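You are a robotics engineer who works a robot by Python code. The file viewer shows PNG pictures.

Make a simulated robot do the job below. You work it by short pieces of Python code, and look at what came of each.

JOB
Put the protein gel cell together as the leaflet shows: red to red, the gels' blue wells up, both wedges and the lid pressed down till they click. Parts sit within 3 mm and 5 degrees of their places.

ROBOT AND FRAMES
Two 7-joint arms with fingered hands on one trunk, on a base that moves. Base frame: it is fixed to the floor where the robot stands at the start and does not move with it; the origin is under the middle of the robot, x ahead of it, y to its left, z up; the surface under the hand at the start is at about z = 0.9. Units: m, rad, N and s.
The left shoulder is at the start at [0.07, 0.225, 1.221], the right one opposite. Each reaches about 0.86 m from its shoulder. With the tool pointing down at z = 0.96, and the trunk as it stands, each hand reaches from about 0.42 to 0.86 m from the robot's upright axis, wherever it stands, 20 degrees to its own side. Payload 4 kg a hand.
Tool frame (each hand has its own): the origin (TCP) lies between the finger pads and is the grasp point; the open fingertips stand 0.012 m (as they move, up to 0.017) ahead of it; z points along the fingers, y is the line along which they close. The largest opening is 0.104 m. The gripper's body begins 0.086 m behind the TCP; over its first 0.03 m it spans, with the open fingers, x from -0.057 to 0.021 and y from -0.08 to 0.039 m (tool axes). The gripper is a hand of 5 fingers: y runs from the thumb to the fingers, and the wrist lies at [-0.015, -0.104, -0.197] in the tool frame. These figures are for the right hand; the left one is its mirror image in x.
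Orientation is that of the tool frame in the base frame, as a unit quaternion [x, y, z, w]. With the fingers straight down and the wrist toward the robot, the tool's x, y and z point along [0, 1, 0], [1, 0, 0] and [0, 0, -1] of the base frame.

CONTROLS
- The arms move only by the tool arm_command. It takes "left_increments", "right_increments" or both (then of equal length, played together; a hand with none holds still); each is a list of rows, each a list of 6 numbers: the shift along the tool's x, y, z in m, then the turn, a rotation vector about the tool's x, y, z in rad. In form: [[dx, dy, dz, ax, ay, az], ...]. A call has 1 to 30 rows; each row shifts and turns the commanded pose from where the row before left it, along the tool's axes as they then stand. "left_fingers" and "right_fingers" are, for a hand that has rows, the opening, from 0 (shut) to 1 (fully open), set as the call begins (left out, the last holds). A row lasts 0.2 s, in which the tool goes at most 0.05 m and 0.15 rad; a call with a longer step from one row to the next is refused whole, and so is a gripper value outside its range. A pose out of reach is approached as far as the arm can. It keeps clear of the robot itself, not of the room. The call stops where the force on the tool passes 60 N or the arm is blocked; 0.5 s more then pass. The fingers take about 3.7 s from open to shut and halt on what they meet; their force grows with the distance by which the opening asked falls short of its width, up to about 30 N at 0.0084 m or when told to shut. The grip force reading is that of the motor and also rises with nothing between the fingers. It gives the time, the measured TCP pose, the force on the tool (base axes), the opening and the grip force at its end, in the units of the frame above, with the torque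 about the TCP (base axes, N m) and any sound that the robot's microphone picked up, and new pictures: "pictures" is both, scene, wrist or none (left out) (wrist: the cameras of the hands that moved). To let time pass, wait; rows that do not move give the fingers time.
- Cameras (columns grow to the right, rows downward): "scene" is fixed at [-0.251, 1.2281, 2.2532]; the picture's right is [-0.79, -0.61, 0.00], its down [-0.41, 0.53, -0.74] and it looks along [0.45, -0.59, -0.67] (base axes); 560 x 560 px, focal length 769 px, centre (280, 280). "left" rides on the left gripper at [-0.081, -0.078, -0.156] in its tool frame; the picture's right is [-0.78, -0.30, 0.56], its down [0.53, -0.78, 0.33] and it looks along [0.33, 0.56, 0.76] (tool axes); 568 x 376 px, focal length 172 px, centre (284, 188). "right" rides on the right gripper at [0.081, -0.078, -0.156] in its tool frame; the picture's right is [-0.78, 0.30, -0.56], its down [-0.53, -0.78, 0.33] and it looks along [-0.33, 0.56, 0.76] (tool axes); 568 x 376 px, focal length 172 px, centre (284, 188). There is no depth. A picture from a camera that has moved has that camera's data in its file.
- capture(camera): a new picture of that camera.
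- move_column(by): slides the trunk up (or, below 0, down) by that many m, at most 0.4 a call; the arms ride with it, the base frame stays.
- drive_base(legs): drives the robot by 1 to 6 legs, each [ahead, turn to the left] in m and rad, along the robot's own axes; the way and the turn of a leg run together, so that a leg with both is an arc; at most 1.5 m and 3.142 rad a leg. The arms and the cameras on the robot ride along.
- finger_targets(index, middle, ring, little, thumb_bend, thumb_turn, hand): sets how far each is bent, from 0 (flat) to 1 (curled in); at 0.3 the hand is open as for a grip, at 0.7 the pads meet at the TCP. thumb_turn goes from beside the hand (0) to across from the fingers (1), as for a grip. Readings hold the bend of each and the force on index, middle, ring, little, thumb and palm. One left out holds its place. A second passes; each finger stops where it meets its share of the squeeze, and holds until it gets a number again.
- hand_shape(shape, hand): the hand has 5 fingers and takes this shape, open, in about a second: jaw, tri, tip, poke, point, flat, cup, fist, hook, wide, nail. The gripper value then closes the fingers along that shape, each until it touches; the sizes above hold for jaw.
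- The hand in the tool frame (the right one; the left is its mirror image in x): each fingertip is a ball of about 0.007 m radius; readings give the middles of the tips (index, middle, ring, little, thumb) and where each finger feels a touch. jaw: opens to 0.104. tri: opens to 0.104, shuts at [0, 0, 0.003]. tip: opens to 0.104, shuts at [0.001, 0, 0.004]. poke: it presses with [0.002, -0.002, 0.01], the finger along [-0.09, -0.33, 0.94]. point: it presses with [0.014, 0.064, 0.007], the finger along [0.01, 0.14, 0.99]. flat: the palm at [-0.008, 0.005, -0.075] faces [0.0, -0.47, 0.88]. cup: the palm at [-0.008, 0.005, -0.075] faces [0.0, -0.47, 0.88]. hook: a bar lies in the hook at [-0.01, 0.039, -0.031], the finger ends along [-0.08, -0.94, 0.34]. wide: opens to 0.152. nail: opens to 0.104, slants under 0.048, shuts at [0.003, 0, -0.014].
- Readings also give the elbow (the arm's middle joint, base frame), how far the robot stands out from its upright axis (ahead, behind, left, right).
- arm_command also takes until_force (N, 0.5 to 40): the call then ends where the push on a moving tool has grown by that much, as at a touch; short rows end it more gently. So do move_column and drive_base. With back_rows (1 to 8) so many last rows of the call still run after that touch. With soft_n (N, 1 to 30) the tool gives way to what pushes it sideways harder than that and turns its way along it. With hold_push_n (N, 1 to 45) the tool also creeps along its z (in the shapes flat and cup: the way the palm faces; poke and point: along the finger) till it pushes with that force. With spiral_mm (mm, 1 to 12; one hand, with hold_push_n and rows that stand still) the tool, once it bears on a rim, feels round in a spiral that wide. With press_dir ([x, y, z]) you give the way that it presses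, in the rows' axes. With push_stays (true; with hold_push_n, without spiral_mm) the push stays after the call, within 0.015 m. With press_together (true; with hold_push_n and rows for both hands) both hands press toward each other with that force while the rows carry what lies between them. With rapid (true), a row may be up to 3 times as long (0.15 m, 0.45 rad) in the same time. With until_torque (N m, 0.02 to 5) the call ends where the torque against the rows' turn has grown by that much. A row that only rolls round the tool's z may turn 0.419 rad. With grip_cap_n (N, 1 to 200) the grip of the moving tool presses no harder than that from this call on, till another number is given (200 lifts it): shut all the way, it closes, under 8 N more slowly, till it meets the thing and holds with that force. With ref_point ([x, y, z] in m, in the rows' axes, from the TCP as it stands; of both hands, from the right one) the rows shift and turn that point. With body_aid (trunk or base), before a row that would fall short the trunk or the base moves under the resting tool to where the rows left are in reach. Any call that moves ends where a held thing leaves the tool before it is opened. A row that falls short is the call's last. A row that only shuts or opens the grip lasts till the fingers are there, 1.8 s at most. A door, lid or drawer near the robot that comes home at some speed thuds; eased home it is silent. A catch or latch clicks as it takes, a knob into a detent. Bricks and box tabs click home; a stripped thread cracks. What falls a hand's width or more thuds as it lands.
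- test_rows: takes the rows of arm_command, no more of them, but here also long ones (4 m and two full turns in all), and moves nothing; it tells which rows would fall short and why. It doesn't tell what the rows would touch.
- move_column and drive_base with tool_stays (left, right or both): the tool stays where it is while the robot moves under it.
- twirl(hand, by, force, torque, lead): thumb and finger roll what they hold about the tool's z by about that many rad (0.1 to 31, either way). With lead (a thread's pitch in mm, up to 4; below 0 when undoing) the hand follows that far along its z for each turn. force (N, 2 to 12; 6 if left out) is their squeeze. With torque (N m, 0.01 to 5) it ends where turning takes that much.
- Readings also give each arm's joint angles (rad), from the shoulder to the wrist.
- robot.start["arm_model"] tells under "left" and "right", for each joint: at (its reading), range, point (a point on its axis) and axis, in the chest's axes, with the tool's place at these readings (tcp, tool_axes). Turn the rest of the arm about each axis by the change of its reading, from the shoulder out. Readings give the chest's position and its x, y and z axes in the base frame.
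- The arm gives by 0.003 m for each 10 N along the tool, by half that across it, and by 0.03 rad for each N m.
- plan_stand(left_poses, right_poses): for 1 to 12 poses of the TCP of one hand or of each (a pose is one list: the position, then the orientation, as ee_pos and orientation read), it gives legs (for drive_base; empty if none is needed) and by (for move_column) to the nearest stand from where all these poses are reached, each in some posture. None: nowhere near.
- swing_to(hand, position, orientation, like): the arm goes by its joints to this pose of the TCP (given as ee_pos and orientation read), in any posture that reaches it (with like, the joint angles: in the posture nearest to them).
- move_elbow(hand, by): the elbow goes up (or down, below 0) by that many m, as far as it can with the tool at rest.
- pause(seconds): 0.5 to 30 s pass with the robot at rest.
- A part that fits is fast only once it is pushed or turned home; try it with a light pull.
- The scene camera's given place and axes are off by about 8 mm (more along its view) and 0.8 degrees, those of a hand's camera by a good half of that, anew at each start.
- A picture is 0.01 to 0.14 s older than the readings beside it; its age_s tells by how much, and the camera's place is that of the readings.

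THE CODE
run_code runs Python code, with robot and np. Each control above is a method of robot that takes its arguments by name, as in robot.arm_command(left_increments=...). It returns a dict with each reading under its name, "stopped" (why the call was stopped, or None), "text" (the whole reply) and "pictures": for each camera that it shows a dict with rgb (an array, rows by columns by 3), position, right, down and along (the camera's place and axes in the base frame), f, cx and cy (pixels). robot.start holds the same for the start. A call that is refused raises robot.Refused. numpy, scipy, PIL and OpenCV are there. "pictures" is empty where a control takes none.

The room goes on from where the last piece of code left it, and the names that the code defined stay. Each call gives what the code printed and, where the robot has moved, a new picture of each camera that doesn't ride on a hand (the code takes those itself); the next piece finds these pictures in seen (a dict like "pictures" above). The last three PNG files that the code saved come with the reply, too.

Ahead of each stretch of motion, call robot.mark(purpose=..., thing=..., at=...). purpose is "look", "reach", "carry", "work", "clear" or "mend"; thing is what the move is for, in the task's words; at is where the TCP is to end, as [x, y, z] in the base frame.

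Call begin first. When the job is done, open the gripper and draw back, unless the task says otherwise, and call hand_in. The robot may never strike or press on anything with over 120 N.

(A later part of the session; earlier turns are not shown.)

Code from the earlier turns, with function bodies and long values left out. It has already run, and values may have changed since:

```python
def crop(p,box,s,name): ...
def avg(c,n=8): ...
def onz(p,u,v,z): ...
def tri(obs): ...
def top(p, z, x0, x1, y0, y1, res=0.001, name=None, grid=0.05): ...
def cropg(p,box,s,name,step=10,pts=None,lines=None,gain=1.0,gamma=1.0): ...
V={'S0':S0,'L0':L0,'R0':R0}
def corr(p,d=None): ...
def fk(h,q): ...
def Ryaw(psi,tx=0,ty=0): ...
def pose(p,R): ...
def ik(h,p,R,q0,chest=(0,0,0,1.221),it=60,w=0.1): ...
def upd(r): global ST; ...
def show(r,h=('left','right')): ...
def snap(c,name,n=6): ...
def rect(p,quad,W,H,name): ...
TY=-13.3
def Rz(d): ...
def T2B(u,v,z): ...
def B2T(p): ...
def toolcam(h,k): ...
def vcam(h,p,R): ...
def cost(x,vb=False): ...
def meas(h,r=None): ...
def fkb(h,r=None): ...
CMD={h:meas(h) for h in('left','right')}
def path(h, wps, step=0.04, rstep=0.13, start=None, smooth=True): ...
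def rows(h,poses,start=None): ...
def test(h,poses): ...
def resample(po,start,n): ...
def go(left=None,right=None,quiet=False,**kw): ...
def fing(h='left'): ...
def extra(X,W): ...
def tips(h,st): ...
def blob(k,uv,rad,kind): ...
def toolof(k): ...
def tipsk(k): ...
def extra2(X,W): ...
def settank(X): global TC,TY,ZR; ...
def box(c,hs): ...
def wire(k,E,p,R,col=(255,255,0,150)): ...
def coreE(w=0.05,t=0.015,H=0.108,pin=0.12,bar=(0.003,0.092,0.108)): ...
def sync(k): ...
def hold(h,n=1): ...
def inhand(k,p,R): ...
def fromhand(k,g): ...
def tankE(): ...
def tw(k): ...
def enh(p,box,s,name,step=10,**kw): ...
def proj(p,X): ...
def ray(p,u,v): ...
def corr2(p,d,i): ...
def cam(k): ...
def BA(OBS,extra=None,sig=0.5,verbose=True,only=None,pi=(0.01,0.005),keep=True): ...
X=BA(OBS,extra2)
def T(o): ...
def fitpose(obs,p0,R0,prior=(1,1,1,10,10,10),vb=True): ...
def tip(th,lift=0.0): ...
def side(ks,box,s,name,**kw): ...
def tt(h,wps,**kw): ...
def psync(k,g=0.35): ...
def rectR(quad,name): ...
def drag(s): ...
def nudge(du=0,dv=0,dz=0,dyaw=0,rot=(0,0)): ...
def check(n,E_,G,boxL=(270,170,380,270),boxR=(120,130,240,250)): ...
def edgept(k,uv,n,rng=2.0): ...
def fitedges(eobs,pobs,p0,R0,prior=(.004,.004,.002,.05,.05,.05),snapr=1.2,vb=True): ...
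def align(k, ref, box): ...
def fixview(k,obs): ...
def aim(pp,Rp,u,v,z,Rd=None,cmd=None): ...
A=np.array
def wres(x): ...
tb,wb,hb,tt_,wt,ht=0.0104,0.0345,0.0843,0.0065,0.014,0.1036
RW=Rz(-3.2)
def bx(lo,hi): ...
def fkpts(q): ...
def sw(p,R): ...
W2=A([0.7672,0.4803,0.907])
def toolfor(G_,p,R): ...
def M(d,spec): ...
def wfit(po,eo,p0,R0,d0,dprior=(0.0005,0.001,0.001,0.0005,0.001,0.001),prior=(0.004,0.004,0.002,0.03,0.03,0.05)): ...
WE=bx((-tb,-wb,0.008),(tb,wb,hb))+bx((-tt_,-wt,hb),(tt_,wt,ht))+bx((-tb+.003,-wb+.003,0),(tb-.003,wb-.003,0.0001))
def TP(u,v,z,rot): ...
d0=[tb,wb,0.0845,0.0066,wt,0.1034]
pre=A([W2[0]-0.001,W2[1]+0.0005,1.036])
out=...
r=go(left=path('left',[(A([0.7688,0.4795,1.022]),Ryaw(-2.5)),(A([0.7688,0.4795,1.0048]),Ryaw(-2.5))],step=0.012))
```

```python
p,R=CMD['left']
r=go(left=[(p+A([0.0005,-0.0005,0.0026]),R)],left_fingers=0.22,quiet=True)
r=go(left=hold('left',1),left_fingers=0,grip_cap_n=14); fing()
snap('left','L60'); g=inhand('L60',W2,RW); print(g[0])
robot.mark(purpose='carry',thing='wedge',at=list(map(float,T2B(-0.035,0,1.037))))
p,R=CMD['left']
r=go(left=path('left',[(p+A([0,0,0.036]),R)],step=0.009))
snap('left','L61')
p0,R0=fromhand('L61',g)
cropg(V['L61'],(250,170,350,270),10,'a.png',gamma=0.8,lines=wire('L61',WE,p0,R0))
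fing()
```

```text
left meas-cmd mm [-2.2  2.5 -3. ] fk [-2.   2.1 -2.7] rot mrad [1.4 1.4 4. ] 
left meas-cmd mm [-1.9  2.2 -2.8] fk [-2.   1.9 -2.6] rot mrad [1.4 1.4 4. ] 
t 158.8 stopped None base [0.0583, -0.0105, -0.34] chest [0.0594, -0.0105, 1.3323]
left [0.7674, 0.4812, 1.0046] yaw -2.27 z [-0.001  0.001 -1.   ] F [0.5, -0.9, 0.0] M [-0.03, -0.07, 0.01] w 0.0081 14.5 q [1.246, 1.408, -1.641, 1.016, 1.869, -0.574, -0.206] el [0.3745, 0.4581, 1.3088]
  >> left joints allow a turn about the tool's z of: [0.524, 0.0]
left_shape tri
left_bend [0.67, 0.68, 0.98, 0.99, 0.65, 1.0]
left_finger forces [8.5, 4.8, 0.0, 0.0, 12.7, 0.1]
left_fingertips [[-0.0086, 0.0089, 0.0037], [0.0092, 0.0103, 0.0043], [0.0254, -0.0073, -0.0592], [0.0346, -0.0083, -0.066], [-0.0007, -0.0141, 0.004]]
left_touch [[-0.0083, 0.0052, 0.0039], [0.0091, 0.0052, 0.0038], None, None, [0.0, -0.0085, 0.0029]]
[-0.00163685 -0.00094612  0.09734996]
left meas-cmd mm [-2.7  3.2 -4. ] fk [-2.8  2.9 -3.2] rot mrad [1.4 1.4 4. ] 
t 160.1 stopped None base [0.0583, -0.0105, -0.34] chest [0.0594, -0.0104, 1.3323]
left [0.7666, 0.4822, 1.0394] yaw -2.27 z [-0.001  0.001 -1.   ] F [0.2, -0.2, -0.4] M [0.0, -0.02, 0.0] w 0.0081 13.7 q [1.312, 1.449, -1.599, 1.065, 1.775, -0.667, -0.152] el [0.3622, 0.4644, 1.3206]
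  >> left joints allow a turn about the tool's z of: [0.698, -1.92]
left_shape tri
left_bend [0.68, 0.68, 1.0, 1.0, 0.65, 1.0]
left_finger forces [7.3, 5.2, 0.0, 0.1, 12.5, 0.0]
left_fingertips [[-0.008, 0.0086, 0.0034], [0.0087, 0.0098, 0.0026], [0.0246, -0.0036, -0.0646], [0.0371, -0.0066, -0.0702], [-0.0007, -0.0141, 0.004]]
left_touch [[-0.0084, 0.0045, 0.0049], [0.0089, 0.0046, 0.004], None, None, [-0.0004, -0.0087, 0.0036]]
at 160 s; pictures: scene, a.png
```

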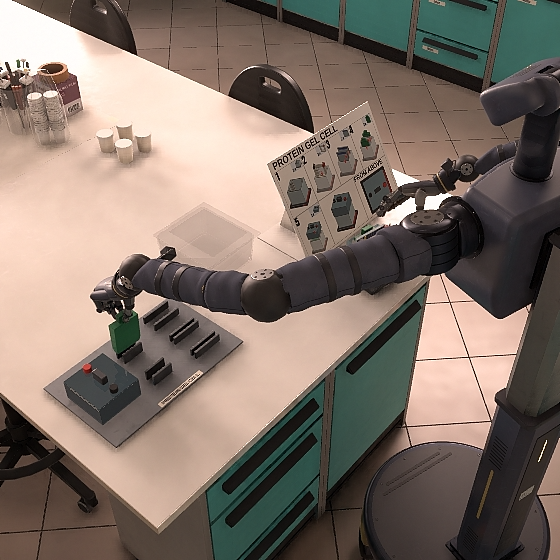

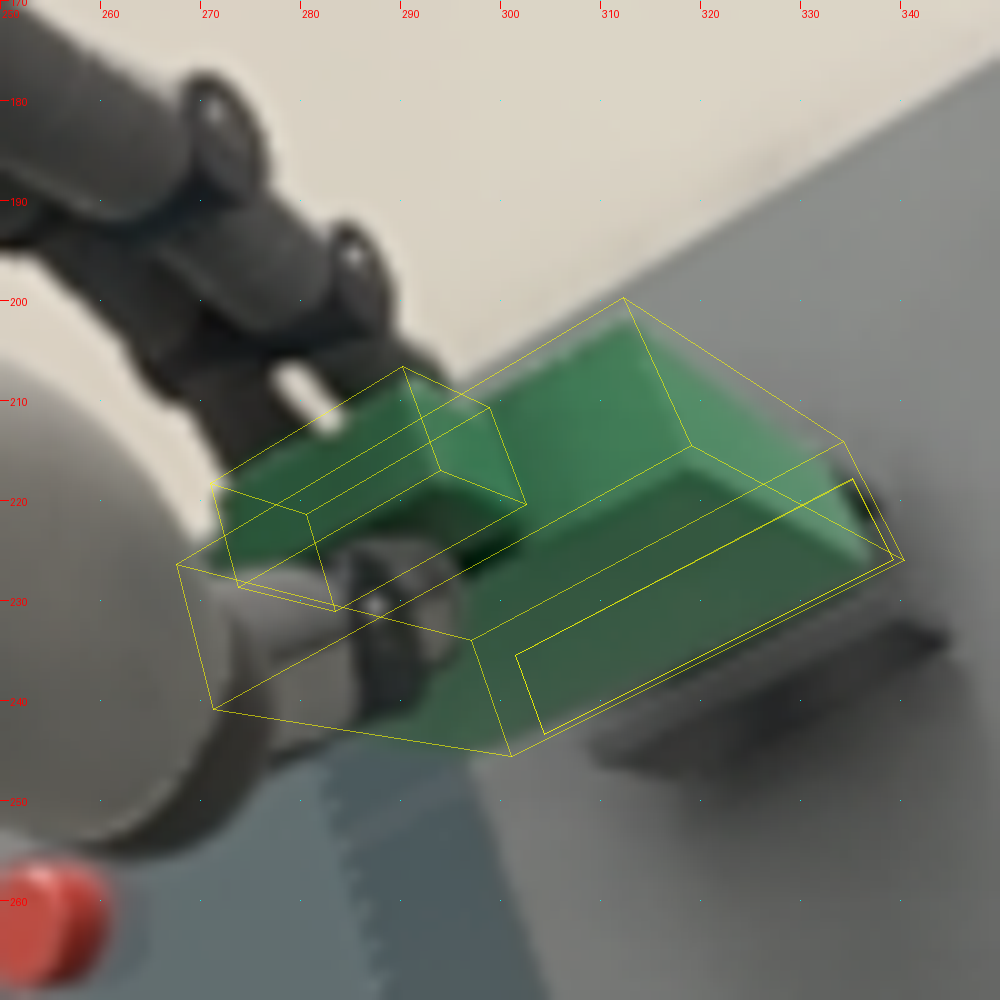

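```python
po=[('L61',('b',1,-1,1),(312.7,201.5)),('L61',('b',-1,-1,1),(319,216.5)),('L61',('t',-1,-1,1),(293.3,218.5)),('L61',('t',1,-1,1),(290.3,207.8))]
eo=[('L61',('b',-1,1,1),('b',-1,1,0),[(287,244),(296,245.3)]),('L61',('b',1,-1,1),('b',1,-1,0),[(330,214.3)]),('L61',('b',-1,-1,1),('b',-1,-1,0),[(332,223.7)]),('L61',('b',-1,1,1),('b',-1,-1,1),[(304,224)])]
pp,Rp,_=wfit(po,eo,p0,R0,d0,dprior=[0.0003]*6,prior=(0.004,0.004,0.001,0.02,0.02,0.06))
GW=inhand('L61',pp,Rp); print(GW)
pt,Rt=toolfor(GW,T2B(-0.0385,0,1.028),Rz(TY)); print(B2T(pt),Rt)
wp=[(A([0.76,0.45,1.046]),Ryaw(-3)),(A([0.67,0.28,1.046]),Ryaw(-6)),(A([0.61,0.18,1.046]),Ryaw(-8)),(T2B(0.047,0.23,1.065),Ryaw(-8)),(T2B(0.025,0.15,1.125),Ryaw(-5)),(T2B(-0.01,0.085,1.153),Ryaw(-4)),(T2B(-0.033,0.03,1.146),Ryaw(-8)),(pt,Rt)]
print([round(sw(p,R),3) for p,R in wp]); tt('left',wp)
P=path('left',wp,step=0.027,rstep=0.08); print(len(P))
if len(P)>30: P=path('left',wp,step=0.029,rstep=0.08); print(len(P))
r=go(left=P)
snap('left','L62'); snap('right','R62'); align('R62','R3',(215,245,255,305))
p0,R0=fromhand('L62',GW); print(B2T(p0))
cropg(V['L62'],(270,165,380,285),10,'a.png',gamma=0.8)
cropg(V['R62'],(0,110,200,280),6,'b.png',lines=wire('R62',WE,p0,R0)+tw('R62'))
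fing()
```

```text
tank [142.6 656.5 942.3] rot [0.87 0.43 8.78] dims [  9.7  34.5  84.5   6.6  13.9 103.4] sd [1.2 1.1 1. ] res [-0.1  0.1 -0.3  0.1  0.3 -0.  -0.1 -0.   0.1 -0.2  0.7 -0.2  0.1]
(array([ 0.00085668, -0.00192951,  0.09735463]), array([[-0.04653464,  0.998832  , -0.01300646],
       [ 0.99890521,  0.04659253,  0.00418421],
       [ 0.00478532, -0.01279751, -0.99990666]]))
[-3.69986149e-02  4.80113438e-04  1.12536476e+00] [[ 0.19274098  0.98124837  0.00159902]
 [ 0.98116347 -0.19270219 -0.01356903]
 [-0.01300646  0.00418421 -0.99990666]]
[np.float64(0.548), np.float64(0.398), np.float64(0.321), np.float64(0.282), np.float64(0.263), np.float64(0.261), np.float64(0.273), np.float64(0.285)]
every row is in reach
27
left meas-cmd mm [-0.4  1.  -4.1] fk [-1.5  0.7 -2.9] rot mrad [-1.1 -2.6  4.2] 
t 166.1 stopped None base [0.0583, -0.0105, -0.34] chest [0.0579, -0.0105, 1.3306]
left [0.4333, -0.1092, 1.1213] yaw -10.87 z [ 0.004 -0.015 -1.   ] F [-0.3, 0.0, -0.6] M [-0.01, -0.01, 0.04] w 0.008 13.8 q [1.772, 0.346, -1.782, 2.353, 1.059, -1.696, 2.171] el [0.5229, 0.1603, 1.3871]
  >> left joints allow a turn about the tool's z of: [4.887, -0.873]
shift [-0.07  0.9 ] 0.995
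[-0.03763255  0.00224337  1.02470019]
left_shape tri
left_bend [0.68, 0.68, 1.0, 1.0, 0.65, 1.0]
left_finger forces [8.1, 5.0, 0.1, 0.0, 13.1, 0.1]
left_fingertips [[-0.0087, 0.0089, 0.004], [0.0087, 0.0103, 0.0037], [0.0242, -0.0041, -0.0664], [0.0371, -0.0066, -0.0702], [-0.0007, -0.0141, 0.004]]
left_touch [[-0.0077, 0.004, 0.0039], [0.0086, 0.0056, 0.0043], None, None, [-0.0003, -0.0094, 0.0031]]
at 166 s; pictures: scene, a.png, b.png
```

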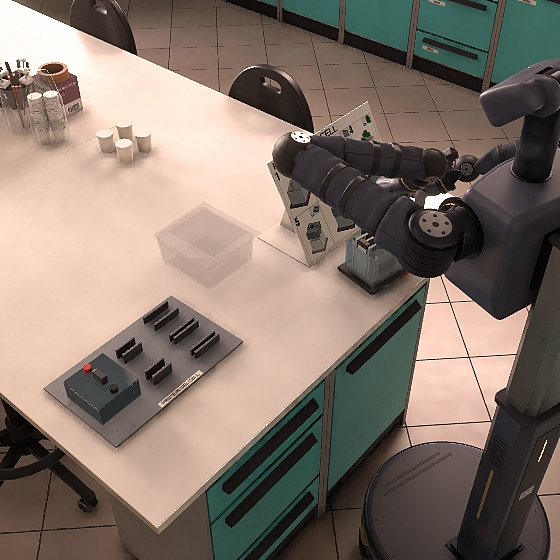

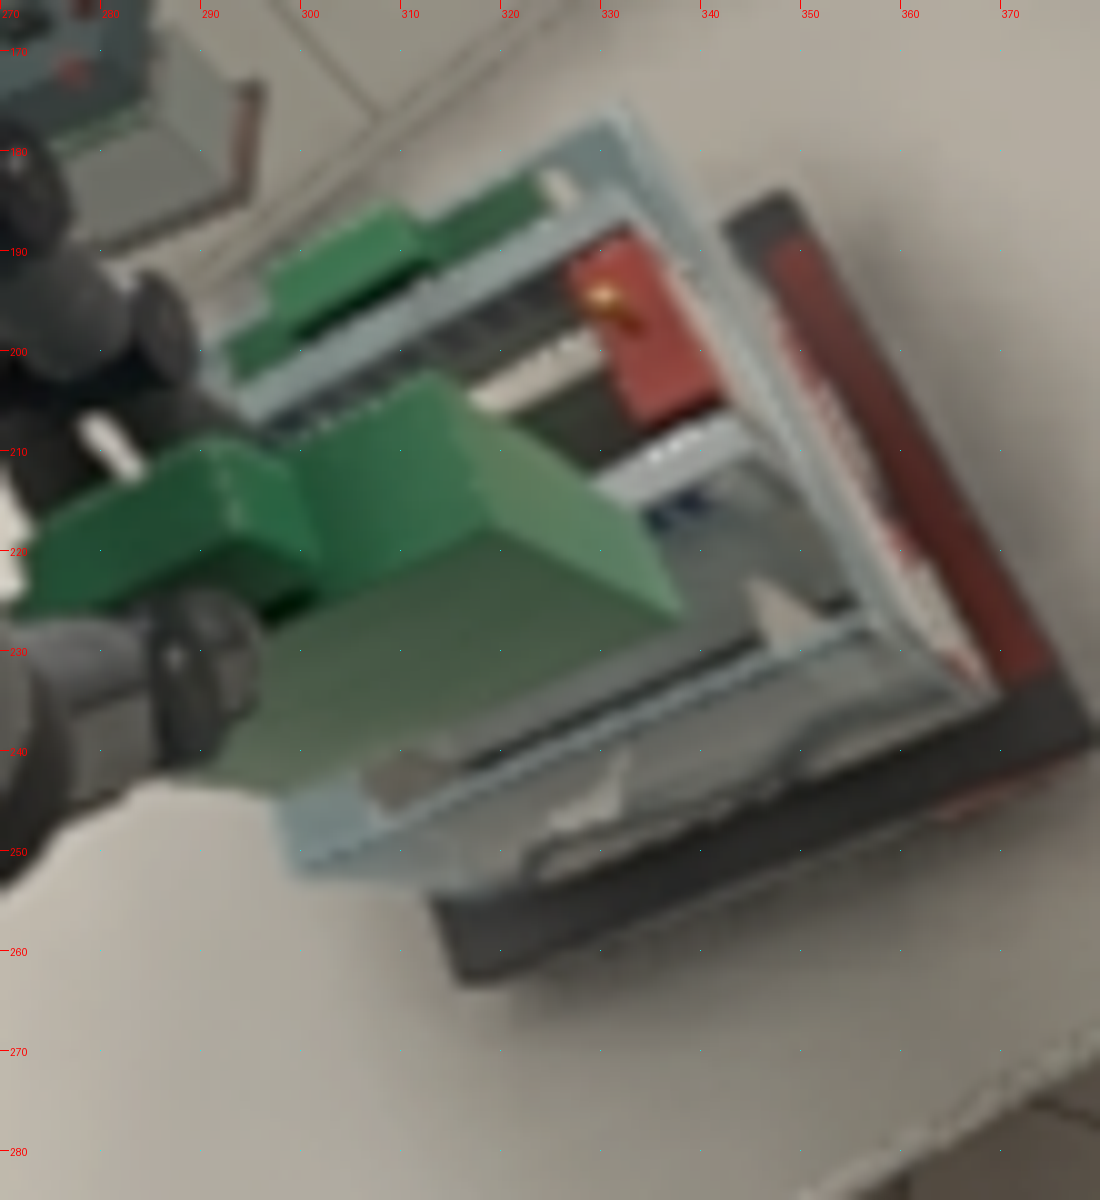

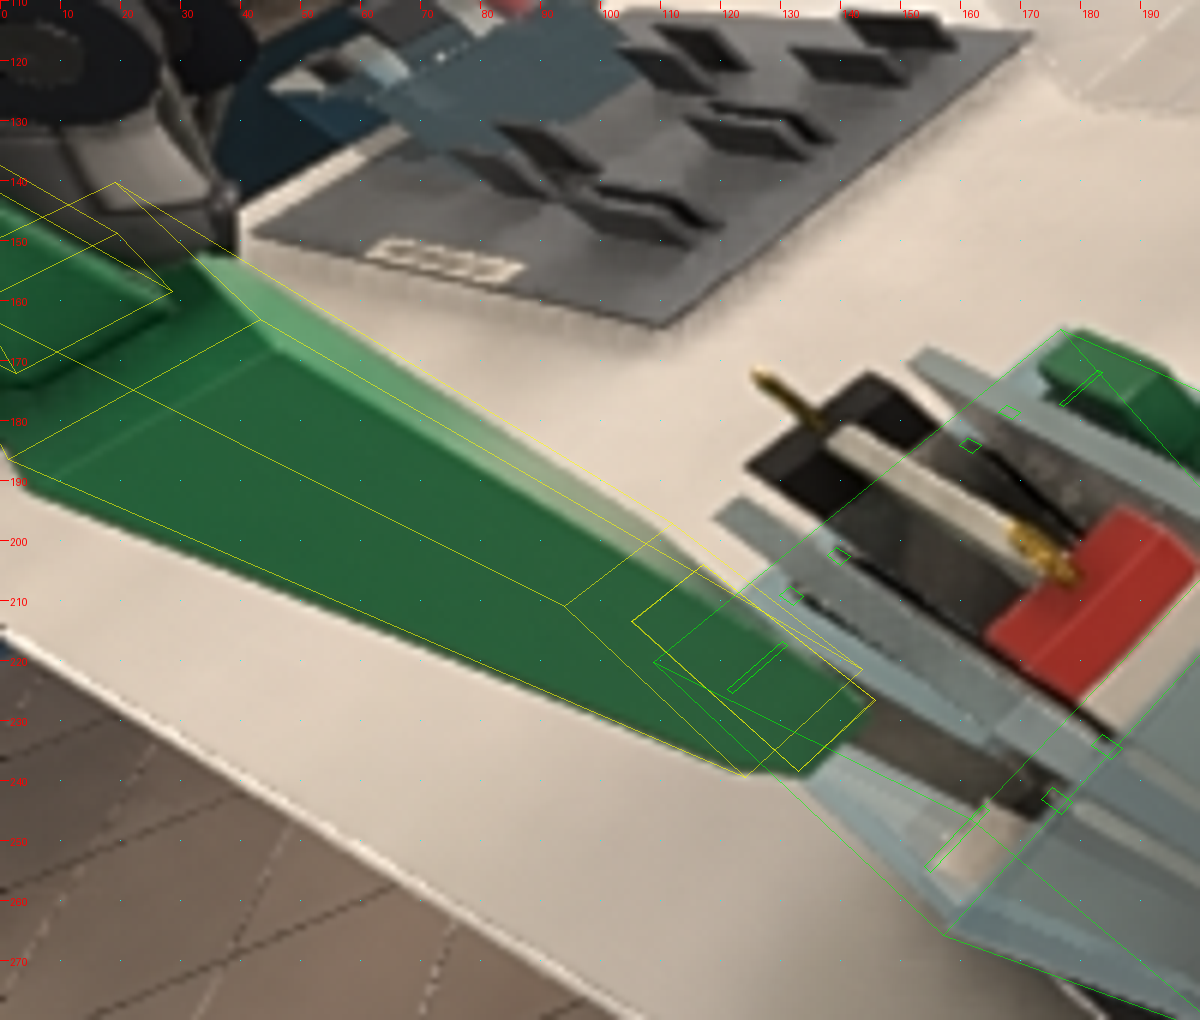

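```python
fixview('L62',[(X['rimFR'],(332,174.7)),(X['rimNL'],(299.5,253.3)),(X['baseFR'],(348.7,183.7))])
d0=[0.0096,wb,0.0845,0.0066,wt,0.1034]
po=[('L62',('b',1,-1,1),(312.7,201.5)),('L62',('b',-1,-1,1),(319,217)),('L62',('t',-1,-1,1),(293.5,218.7)),
('R62',('b',-1,-1,1),(4.5,191.7)),('R62',('b',1,-1,1),(45.5,168))]
eo=[('L62',('b',-1,1,1),('b',-1,1,0),[(287,243.2),(296,244.7)]),('L62',('b',1,-1,1),('b',1,-1,0),[(330,214)]),('L62',('b',-1,-1,1),('b',-1,-1,0),[(332,224)]),
('R62',('b',1,-1,1),('b',1,-1,0),[(90,194.5),(120,211.5)]),('R62',('b',-1,-1,1),('b',-1,-1,0),[(60,213.7),(110,233.3)]),('R62',('b',1,1,1),('b',1,1,0),[(60,166.5),(100,192)])]
pp,Rp,_=wfit(po,eo,p0,R0,d0,dprior=[0.0003]*6)
_=wfit([o for o in po if o[0][0]=='R'],[o for o in eo if o[0][0]=='R'],p0,R0,d0,dprior=[0.0003]*6)
_=wfit([o for o in po if o[0][0]=='L'],[o for o in eo if o[0][0]=='L'],p0,R0,d0,dprior=[0.0003]*6)
cropg(V['L62'],(270,165,380,285),10,'a.png',gamma=0.8,lines=wire('L62',WE,pp,Rp)+tw('L62'))
```

```text
L62 [ 0.0004  0.0009 -0.0002 -0.0007  0.0005  0.0005] [ 0.3  0.2 -0.3 -0.   0.3  0.3]
tank [ -38.6    2.7 1022.5] rot [ 0.37 -0.12 -0.45] dims [  9.4  34.5  84.3   6.5  13.8 103.6] sd [0.3 0.7 0.5] res [ 0.8  1.   0.3  0.1  0.8  0.2  0.6 -1.1 -0.7  0.  -0.3 -0.5  0.1 -0.2
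  0.7  0.7 -0.  -1.4 -0.3  0.9]
tank [ -38.7    4.  1024.3] rot [ 2.8  -0.05 -0.31] dims [  9.4  34.5  84.5   6.6  14.  103.4] sd [0.5 3.2 1.3] res [ 0.4 -0.5 -0.6  0.5  0.6  0.7 -0.2 -1.2 -0.5  0.7]
tank [ -37.7    2.9 1025. ] rot [ 0.62 -0.71 -0.74] dims [  9.6  34.5  84.5   6.6  13.9 103.4] sd [1.5 1.1 1.8] res [ 0.1  0.2 -0.3 -0.1  0.2 -0.1 -0.  -0.1  0.4 -0.2]
at 166 s; pictures: a.png
```

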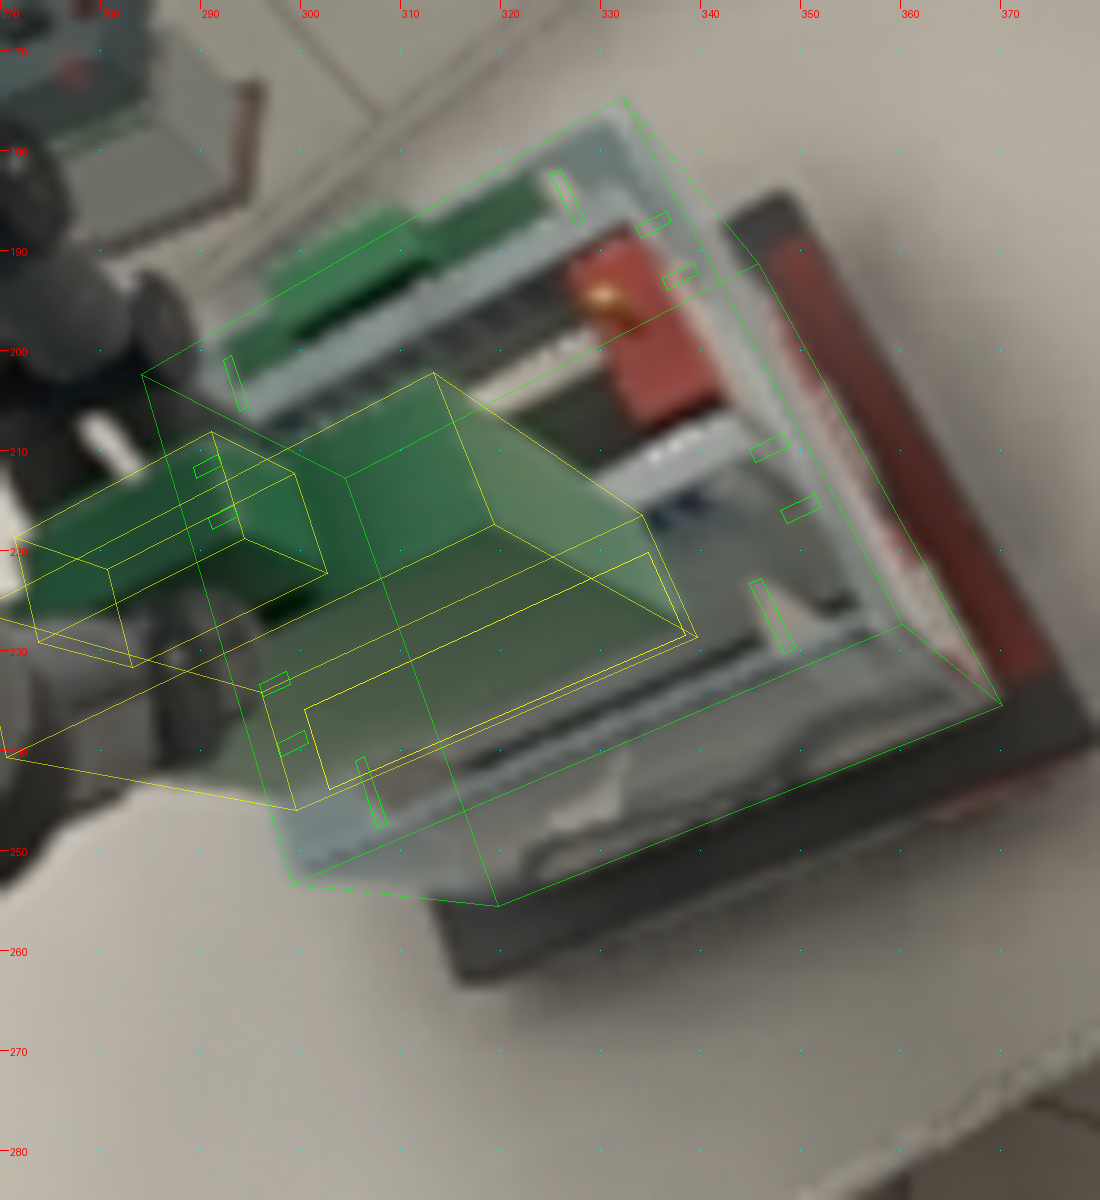

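```python
pp,Rp=TP(-38.5,2.7,1023.2,(0.5,-0.1,-0.45))
GW=inhand('L62',pp,Rp)
r=go(left=path('left',[nudge(0,-2.3,-8),nudge(0,-2.3,-21.5)],step=0.005),until_force=3)
snap('left','L63'); snap('right','R63'); align('R63','R3',(215,245,255,305))
p0,R0=fromhand('L63',GW); print(B2T(p0)); p1,R1=T2B(-0.038,0,p0[2]),Rz(TY)
cropg(V['L63'],(270,165,380,285),10,'a.png',gamma=0.8,lines=wire('L63',WE,p1,R1)+tw('L63'))
cropg(V['R63'],(0,130,200,280),6,'b.png',lines=wire('R63',WE,p1,R1)+tw('R63'))
fing()
```

```text
left meas-cmd mm [ 0.7  0.6 -2. ] fk [-0.5  0.2 -1.9] rot mrad [-1.1 -2.6  4.2] 
t 167.6 stopped None base [0.0583, -0.0105, -0.34] chest [0.0584, -0.0103, 1.33]
left [0.4339, -0.1119, 1.1019] yaw -10.87 z [ 0.004 -0.015 -1.   ] F [-0.4, -0.2, -0.8] M [0.02, 0.01, 0.01] w 0.008 13.9 q [1.73, 0.33, -1.824, 2.339, 0.997, -1.686, 2.187] el [0.5269, 0.1572, 1.3754]
  >> left joints allow a turn about the tool's z of: [1.396, -0.873]
shift [0.04 0.22] 0.991
[-0.03861914 -0.00162884  1.00253931]
left_shape tri
left_bend [0.68, 0.68, 1.0, 1.0, 0.65, 1.0]
left_finger forces [8.3, 5.0, 0.0, 0.0, 13.3, 0.0]
left_fingertips [[-0.0087, 0.0089, 0.004], [0.0087, 0.0103, 0.0037], [0.0242, -0.0041, -0.0664], [0.0371, -0.0066, -0.0702], [-0.0007, -0.0141, 0.004]]
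left_touch [[-0.0086, 0.0041, 0.0037], [0.009, 0.0057, 0.0041], None, None, [0.0002, -0.0095, 0.0026]]
at 168 s; pictures: scene, a.png, b.png
```

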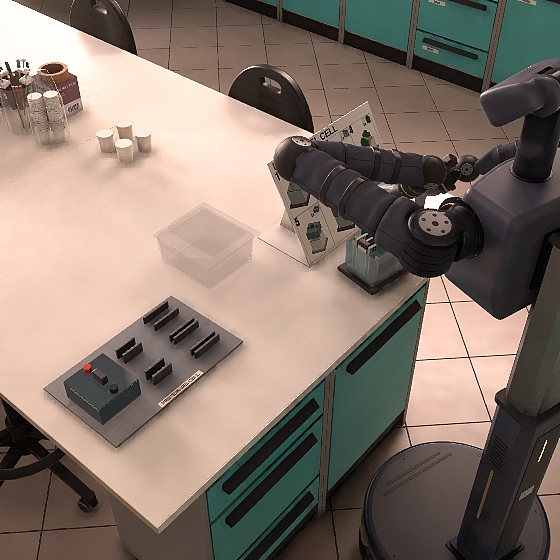

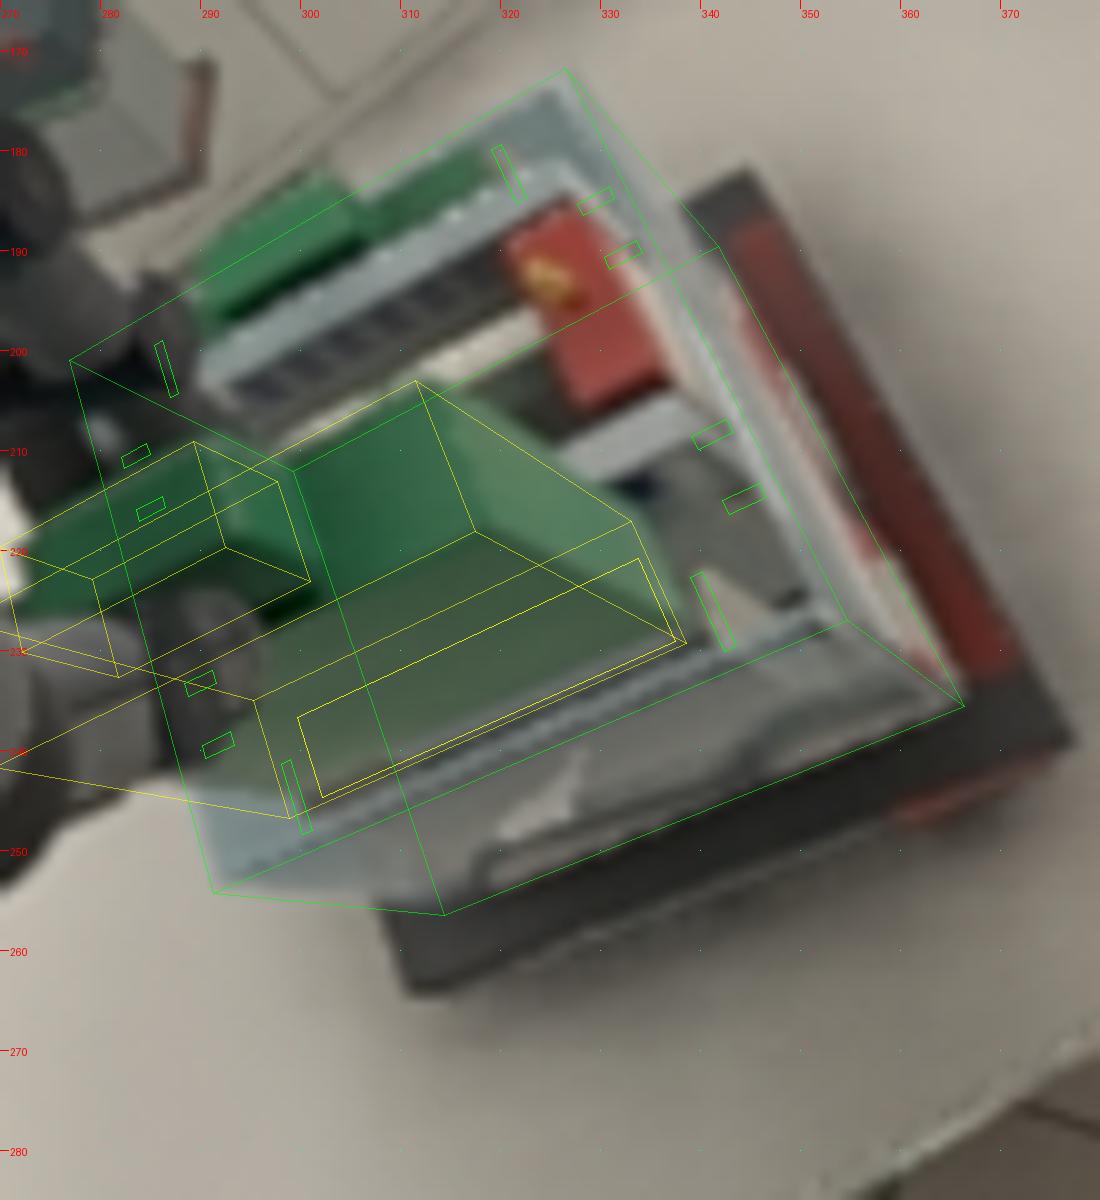

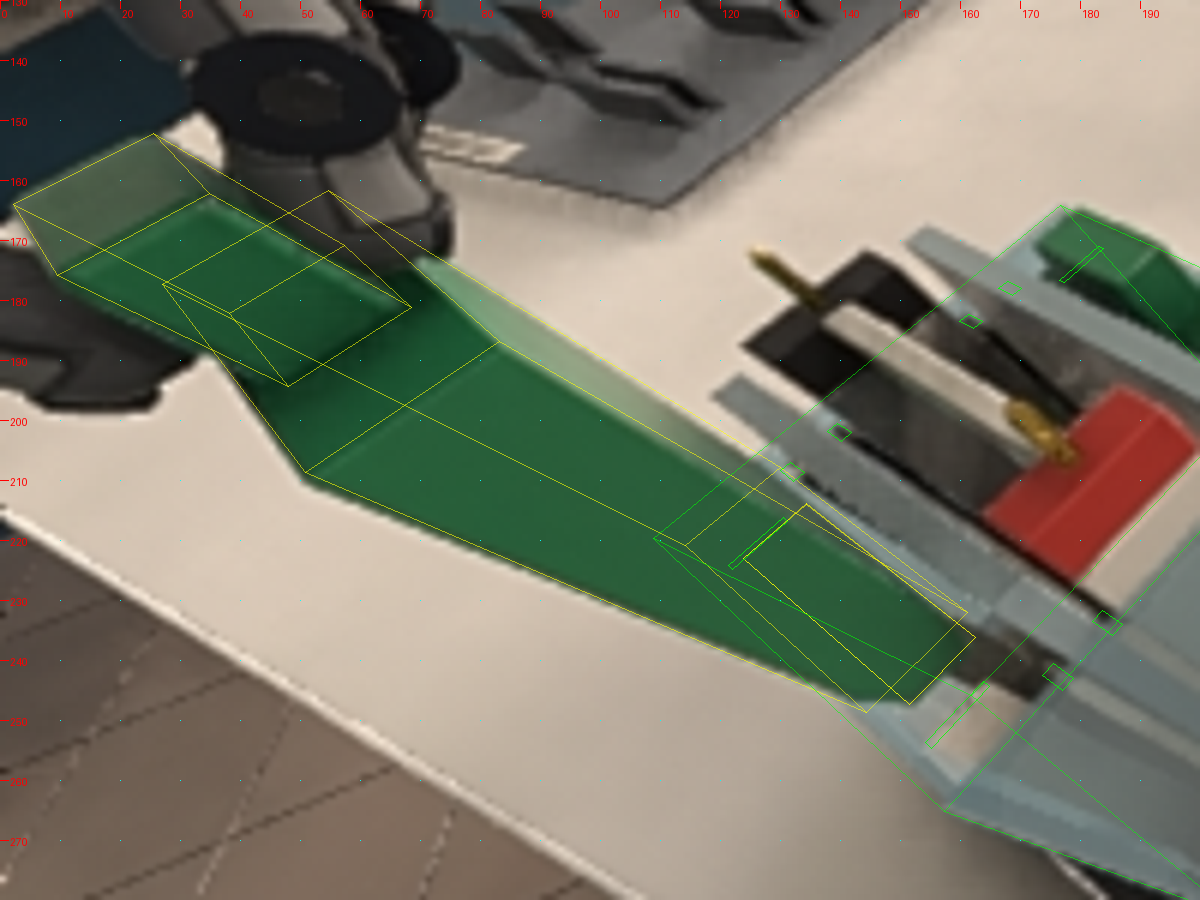

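```python
dz=(1.0395-CMD['left'][0][2])*1000
r=go(left=path('left',[nudge(0,0.4,-6),nudge(-0.5,0.4,dz)],step=0.005),until_force=4)
snap('left','L64'); snap('right','R64'); align('R64','R3',(215,245,255,305))
p0,R0=fromhand('L64',GW); print(B2T(p0))
cropg(V['L64'],(240,140,380,290),8,'a.png',gamma=0.8,lines=tw('L64'))
cropg(V['R64'],(70,140,250,290),6,'b.png',lines=wire('R64',WE,T2B(-0.038,0,p0[2]),Rz(TY)))
fing()
```

```text
left meas-cmd mm [ 1.7  1.8 -3.8] fk [ 1.7  2.1 -3.1] rot mrad [-1.1 -2.6  4.2] 
t 170.6 stopped None base [0.0583, -0.0105, -0.34] chest [0.0592, -0.01, 1.3302]
left [0.4345, -0.1102, 1.0357] yaw -10.87 z [ 0.004 -0.015 -1.   ] F [1.0, -0.2, 0.3] M [0.02, -0.02, -0.03] w 0.0082 13.9 q [1.604, 0.304, -1.974, 2.293, 0.796, -1.646, 2.244] el [0.5295, 0.148, 1.3303]
  >> left joints allow a turn about the tool's z of: [1.571, -0.873]
shift [-0.1   0.34] 0.985
[-3.96778236e-02  5.29739763e-04  9.37311457e-01]
left_shape tri
left_bend [0.68, 0.68, 1.0, 1.0, 0.65, 1.0]
left_finger forces [8.8, 4.7, 0.0, 0.1, 12.8, 0.1]
left_fingertips [[-0.0112, 0.0083, 0.0039], [0.0087, 0.0103, 0.0037], [0.0242, -0.0041, -0.0664], [0.0371, -0.0066, -0.0702], [-0.0009, -0.0141, 0.0027]]
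left_touch [[-0.0088, 0.0047, 0.0042], [0.0085, 0.0049, 0.004], None, None, [-0.0006, -0.0097, 0.0026]]
at 171 s; pictures: scene, a.png, b.png
```

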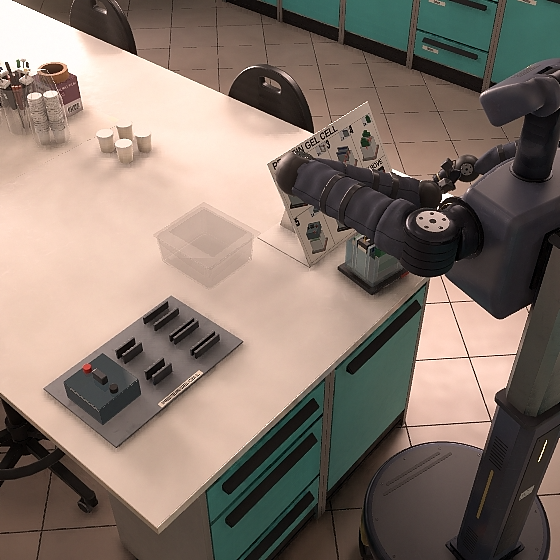

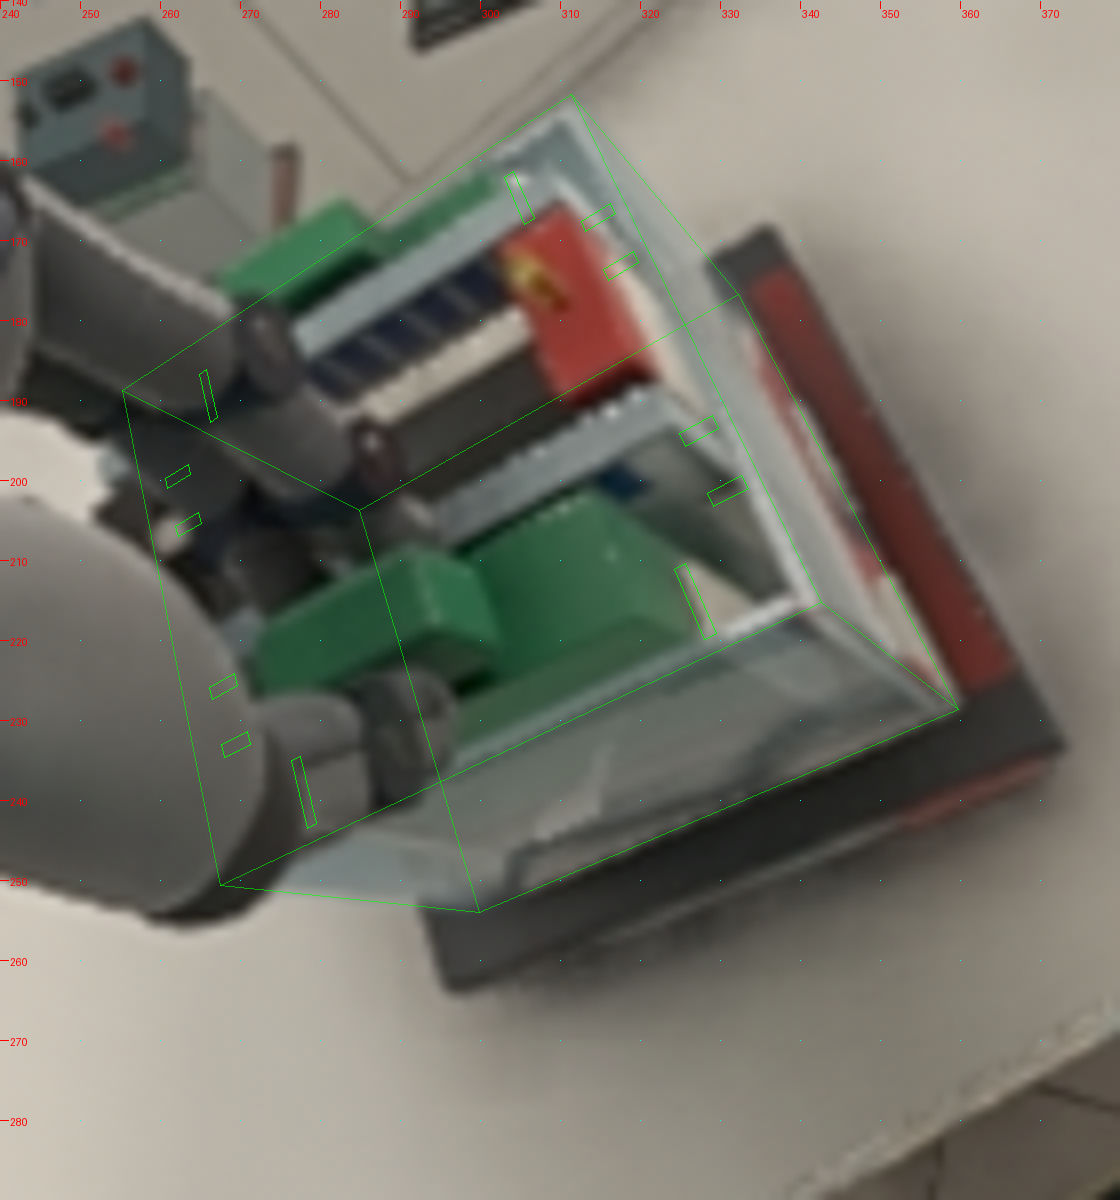

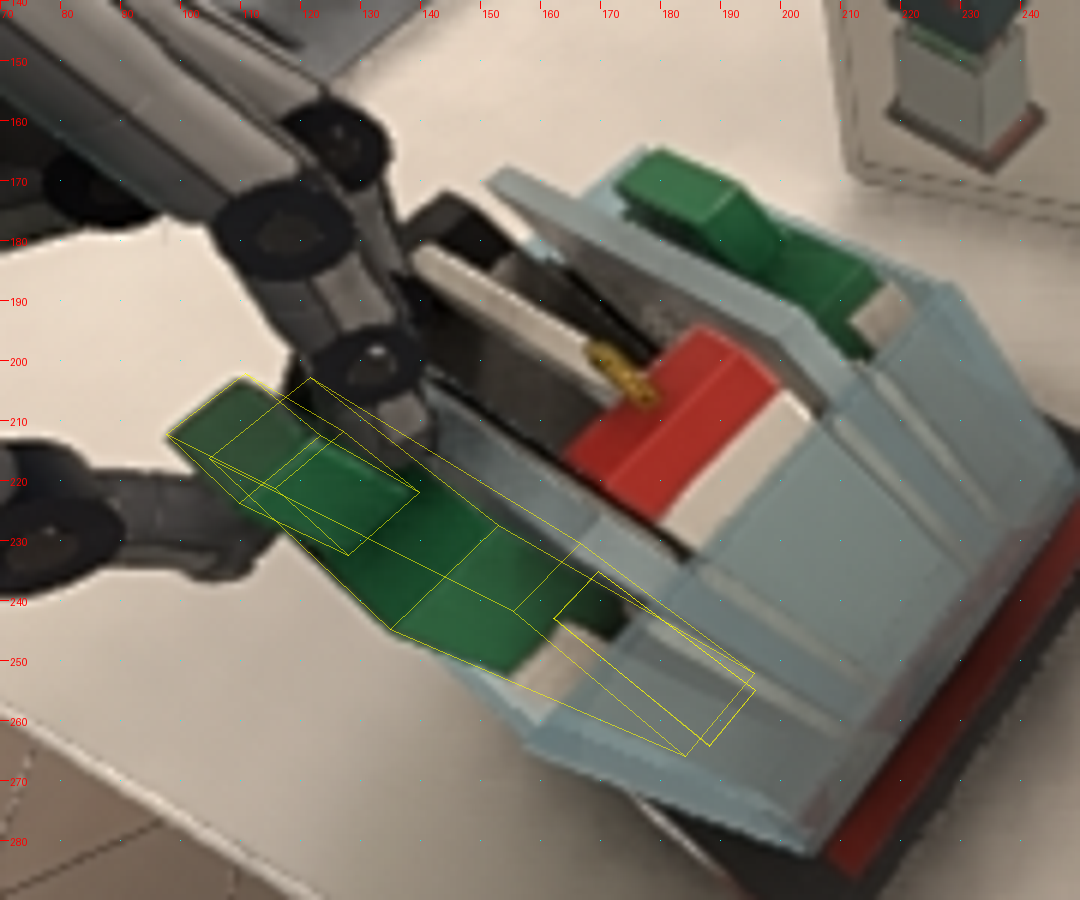

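```python
robot.mark(purpose='clear',thing='wedge',at=list(map(float,T2B(-0.036,0,1.06))))
r=go(left=[nudge(0,0,1.0),nudge(0,0,2.0),nudge(0,0,3)]+path('left',[nudge(0,0,23)],step=0.01,start=nudge(0,0,3)),left_fingers=0.2)
robot.mark(purpose='work',thing='wedge',at=list(map(float,T2B(-0.036,0,1.03))))
r=robot.hand_shape(shape='poke',hand='left'); upd(r); 
print('\n'.join(l for l in r['text'].split('\n') if not l.startswith('right')))
snap('left','L65'); snap('right','R65'); align('R65','R3',(215,245,255,305))
cropg(V['L65'],(240,140,380,290),8,'a.png',gamma=0.8,lines=tw('L65'))
cropg(V['R65'],(20,100,250,290),5,'b.png',lines=wire('R65',WE,T2B(-0.038,0,0.921),Rz(TY)))
```

```text
left meas-cmd mm [ 0.7  1.7 -2.9] fk [ 0.6  2.  -3.2] rot mrad [-1.1 -2.6  4.2] 
t 172.1 stopped None base [0.0582, -0.0105, -0.34] chest [0.0588, -0.01, 1.3299]
left [0.4335, -0.1103, 1.0596] yaw -10.87 z [ 0.004 -0.015 -1.   ] F [0.9, -0.9, 0.2] M [-0.02, 0.02, -0.02] w 0.02 0.0 q [1.656, 0.312, -1.93, 2.318, 0.867, -1.655, 2.234] el [0.528, 0.1503, 1.3518]
  >> left joints allow a turn about the tool's z of: [1.571, -0.873]
time_s: 173.7
left_ee_pos: [0.4335, -0.1105, 1.0596]
left_orientation: [0.771, 0.637, -0.003, 0.007]
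left_force: [-0.1, 0.2, -0.6]
left_moment: [0.02, 0.02, -0.04]
left_gripper_width: 0.0
left_gripper_force: 0.1
left_shape: poke
left_bend: [0.7, 0.91, 0.92, 0.93, 1.0, 0.95]
left_finger forces: [0.0, 0.0, 0.0, 0.0, 0.0, 0.1]
left_fingertips: [[-0.0026, 0.0034, 0.004], [0.0091, -0.0033, -0.0452], [0.0246, -0.0069, -0.0519], [0.0374, -0.008, -0.0572], [-0.0096, 0.0002, -0.0394]]
left_joint angles: [1.656, 0.311, -1.93, 2.316, 0.867, -1.656, 2.234]
left_elbow: [0.528, 0.1503, 1.3518]
trunk travel left (down, up): [-0.826, 0.114]
robot x, y, heading: [0.0583, -0.0105, -0.34]
stands out: [0.571, 0.27, 0.383, 0.553]
chest position: [0.0588, -0.0099, 1.3299]
chest axes: [[0.9416, -0.3368, -0.0001], [0.3368, 0.9416, 0.0001], [0.0, -0.0001, 1.0]]
shift [-0.11  0.43] 0.978
at 174 s; pictures: scene, a.png, b.png
```

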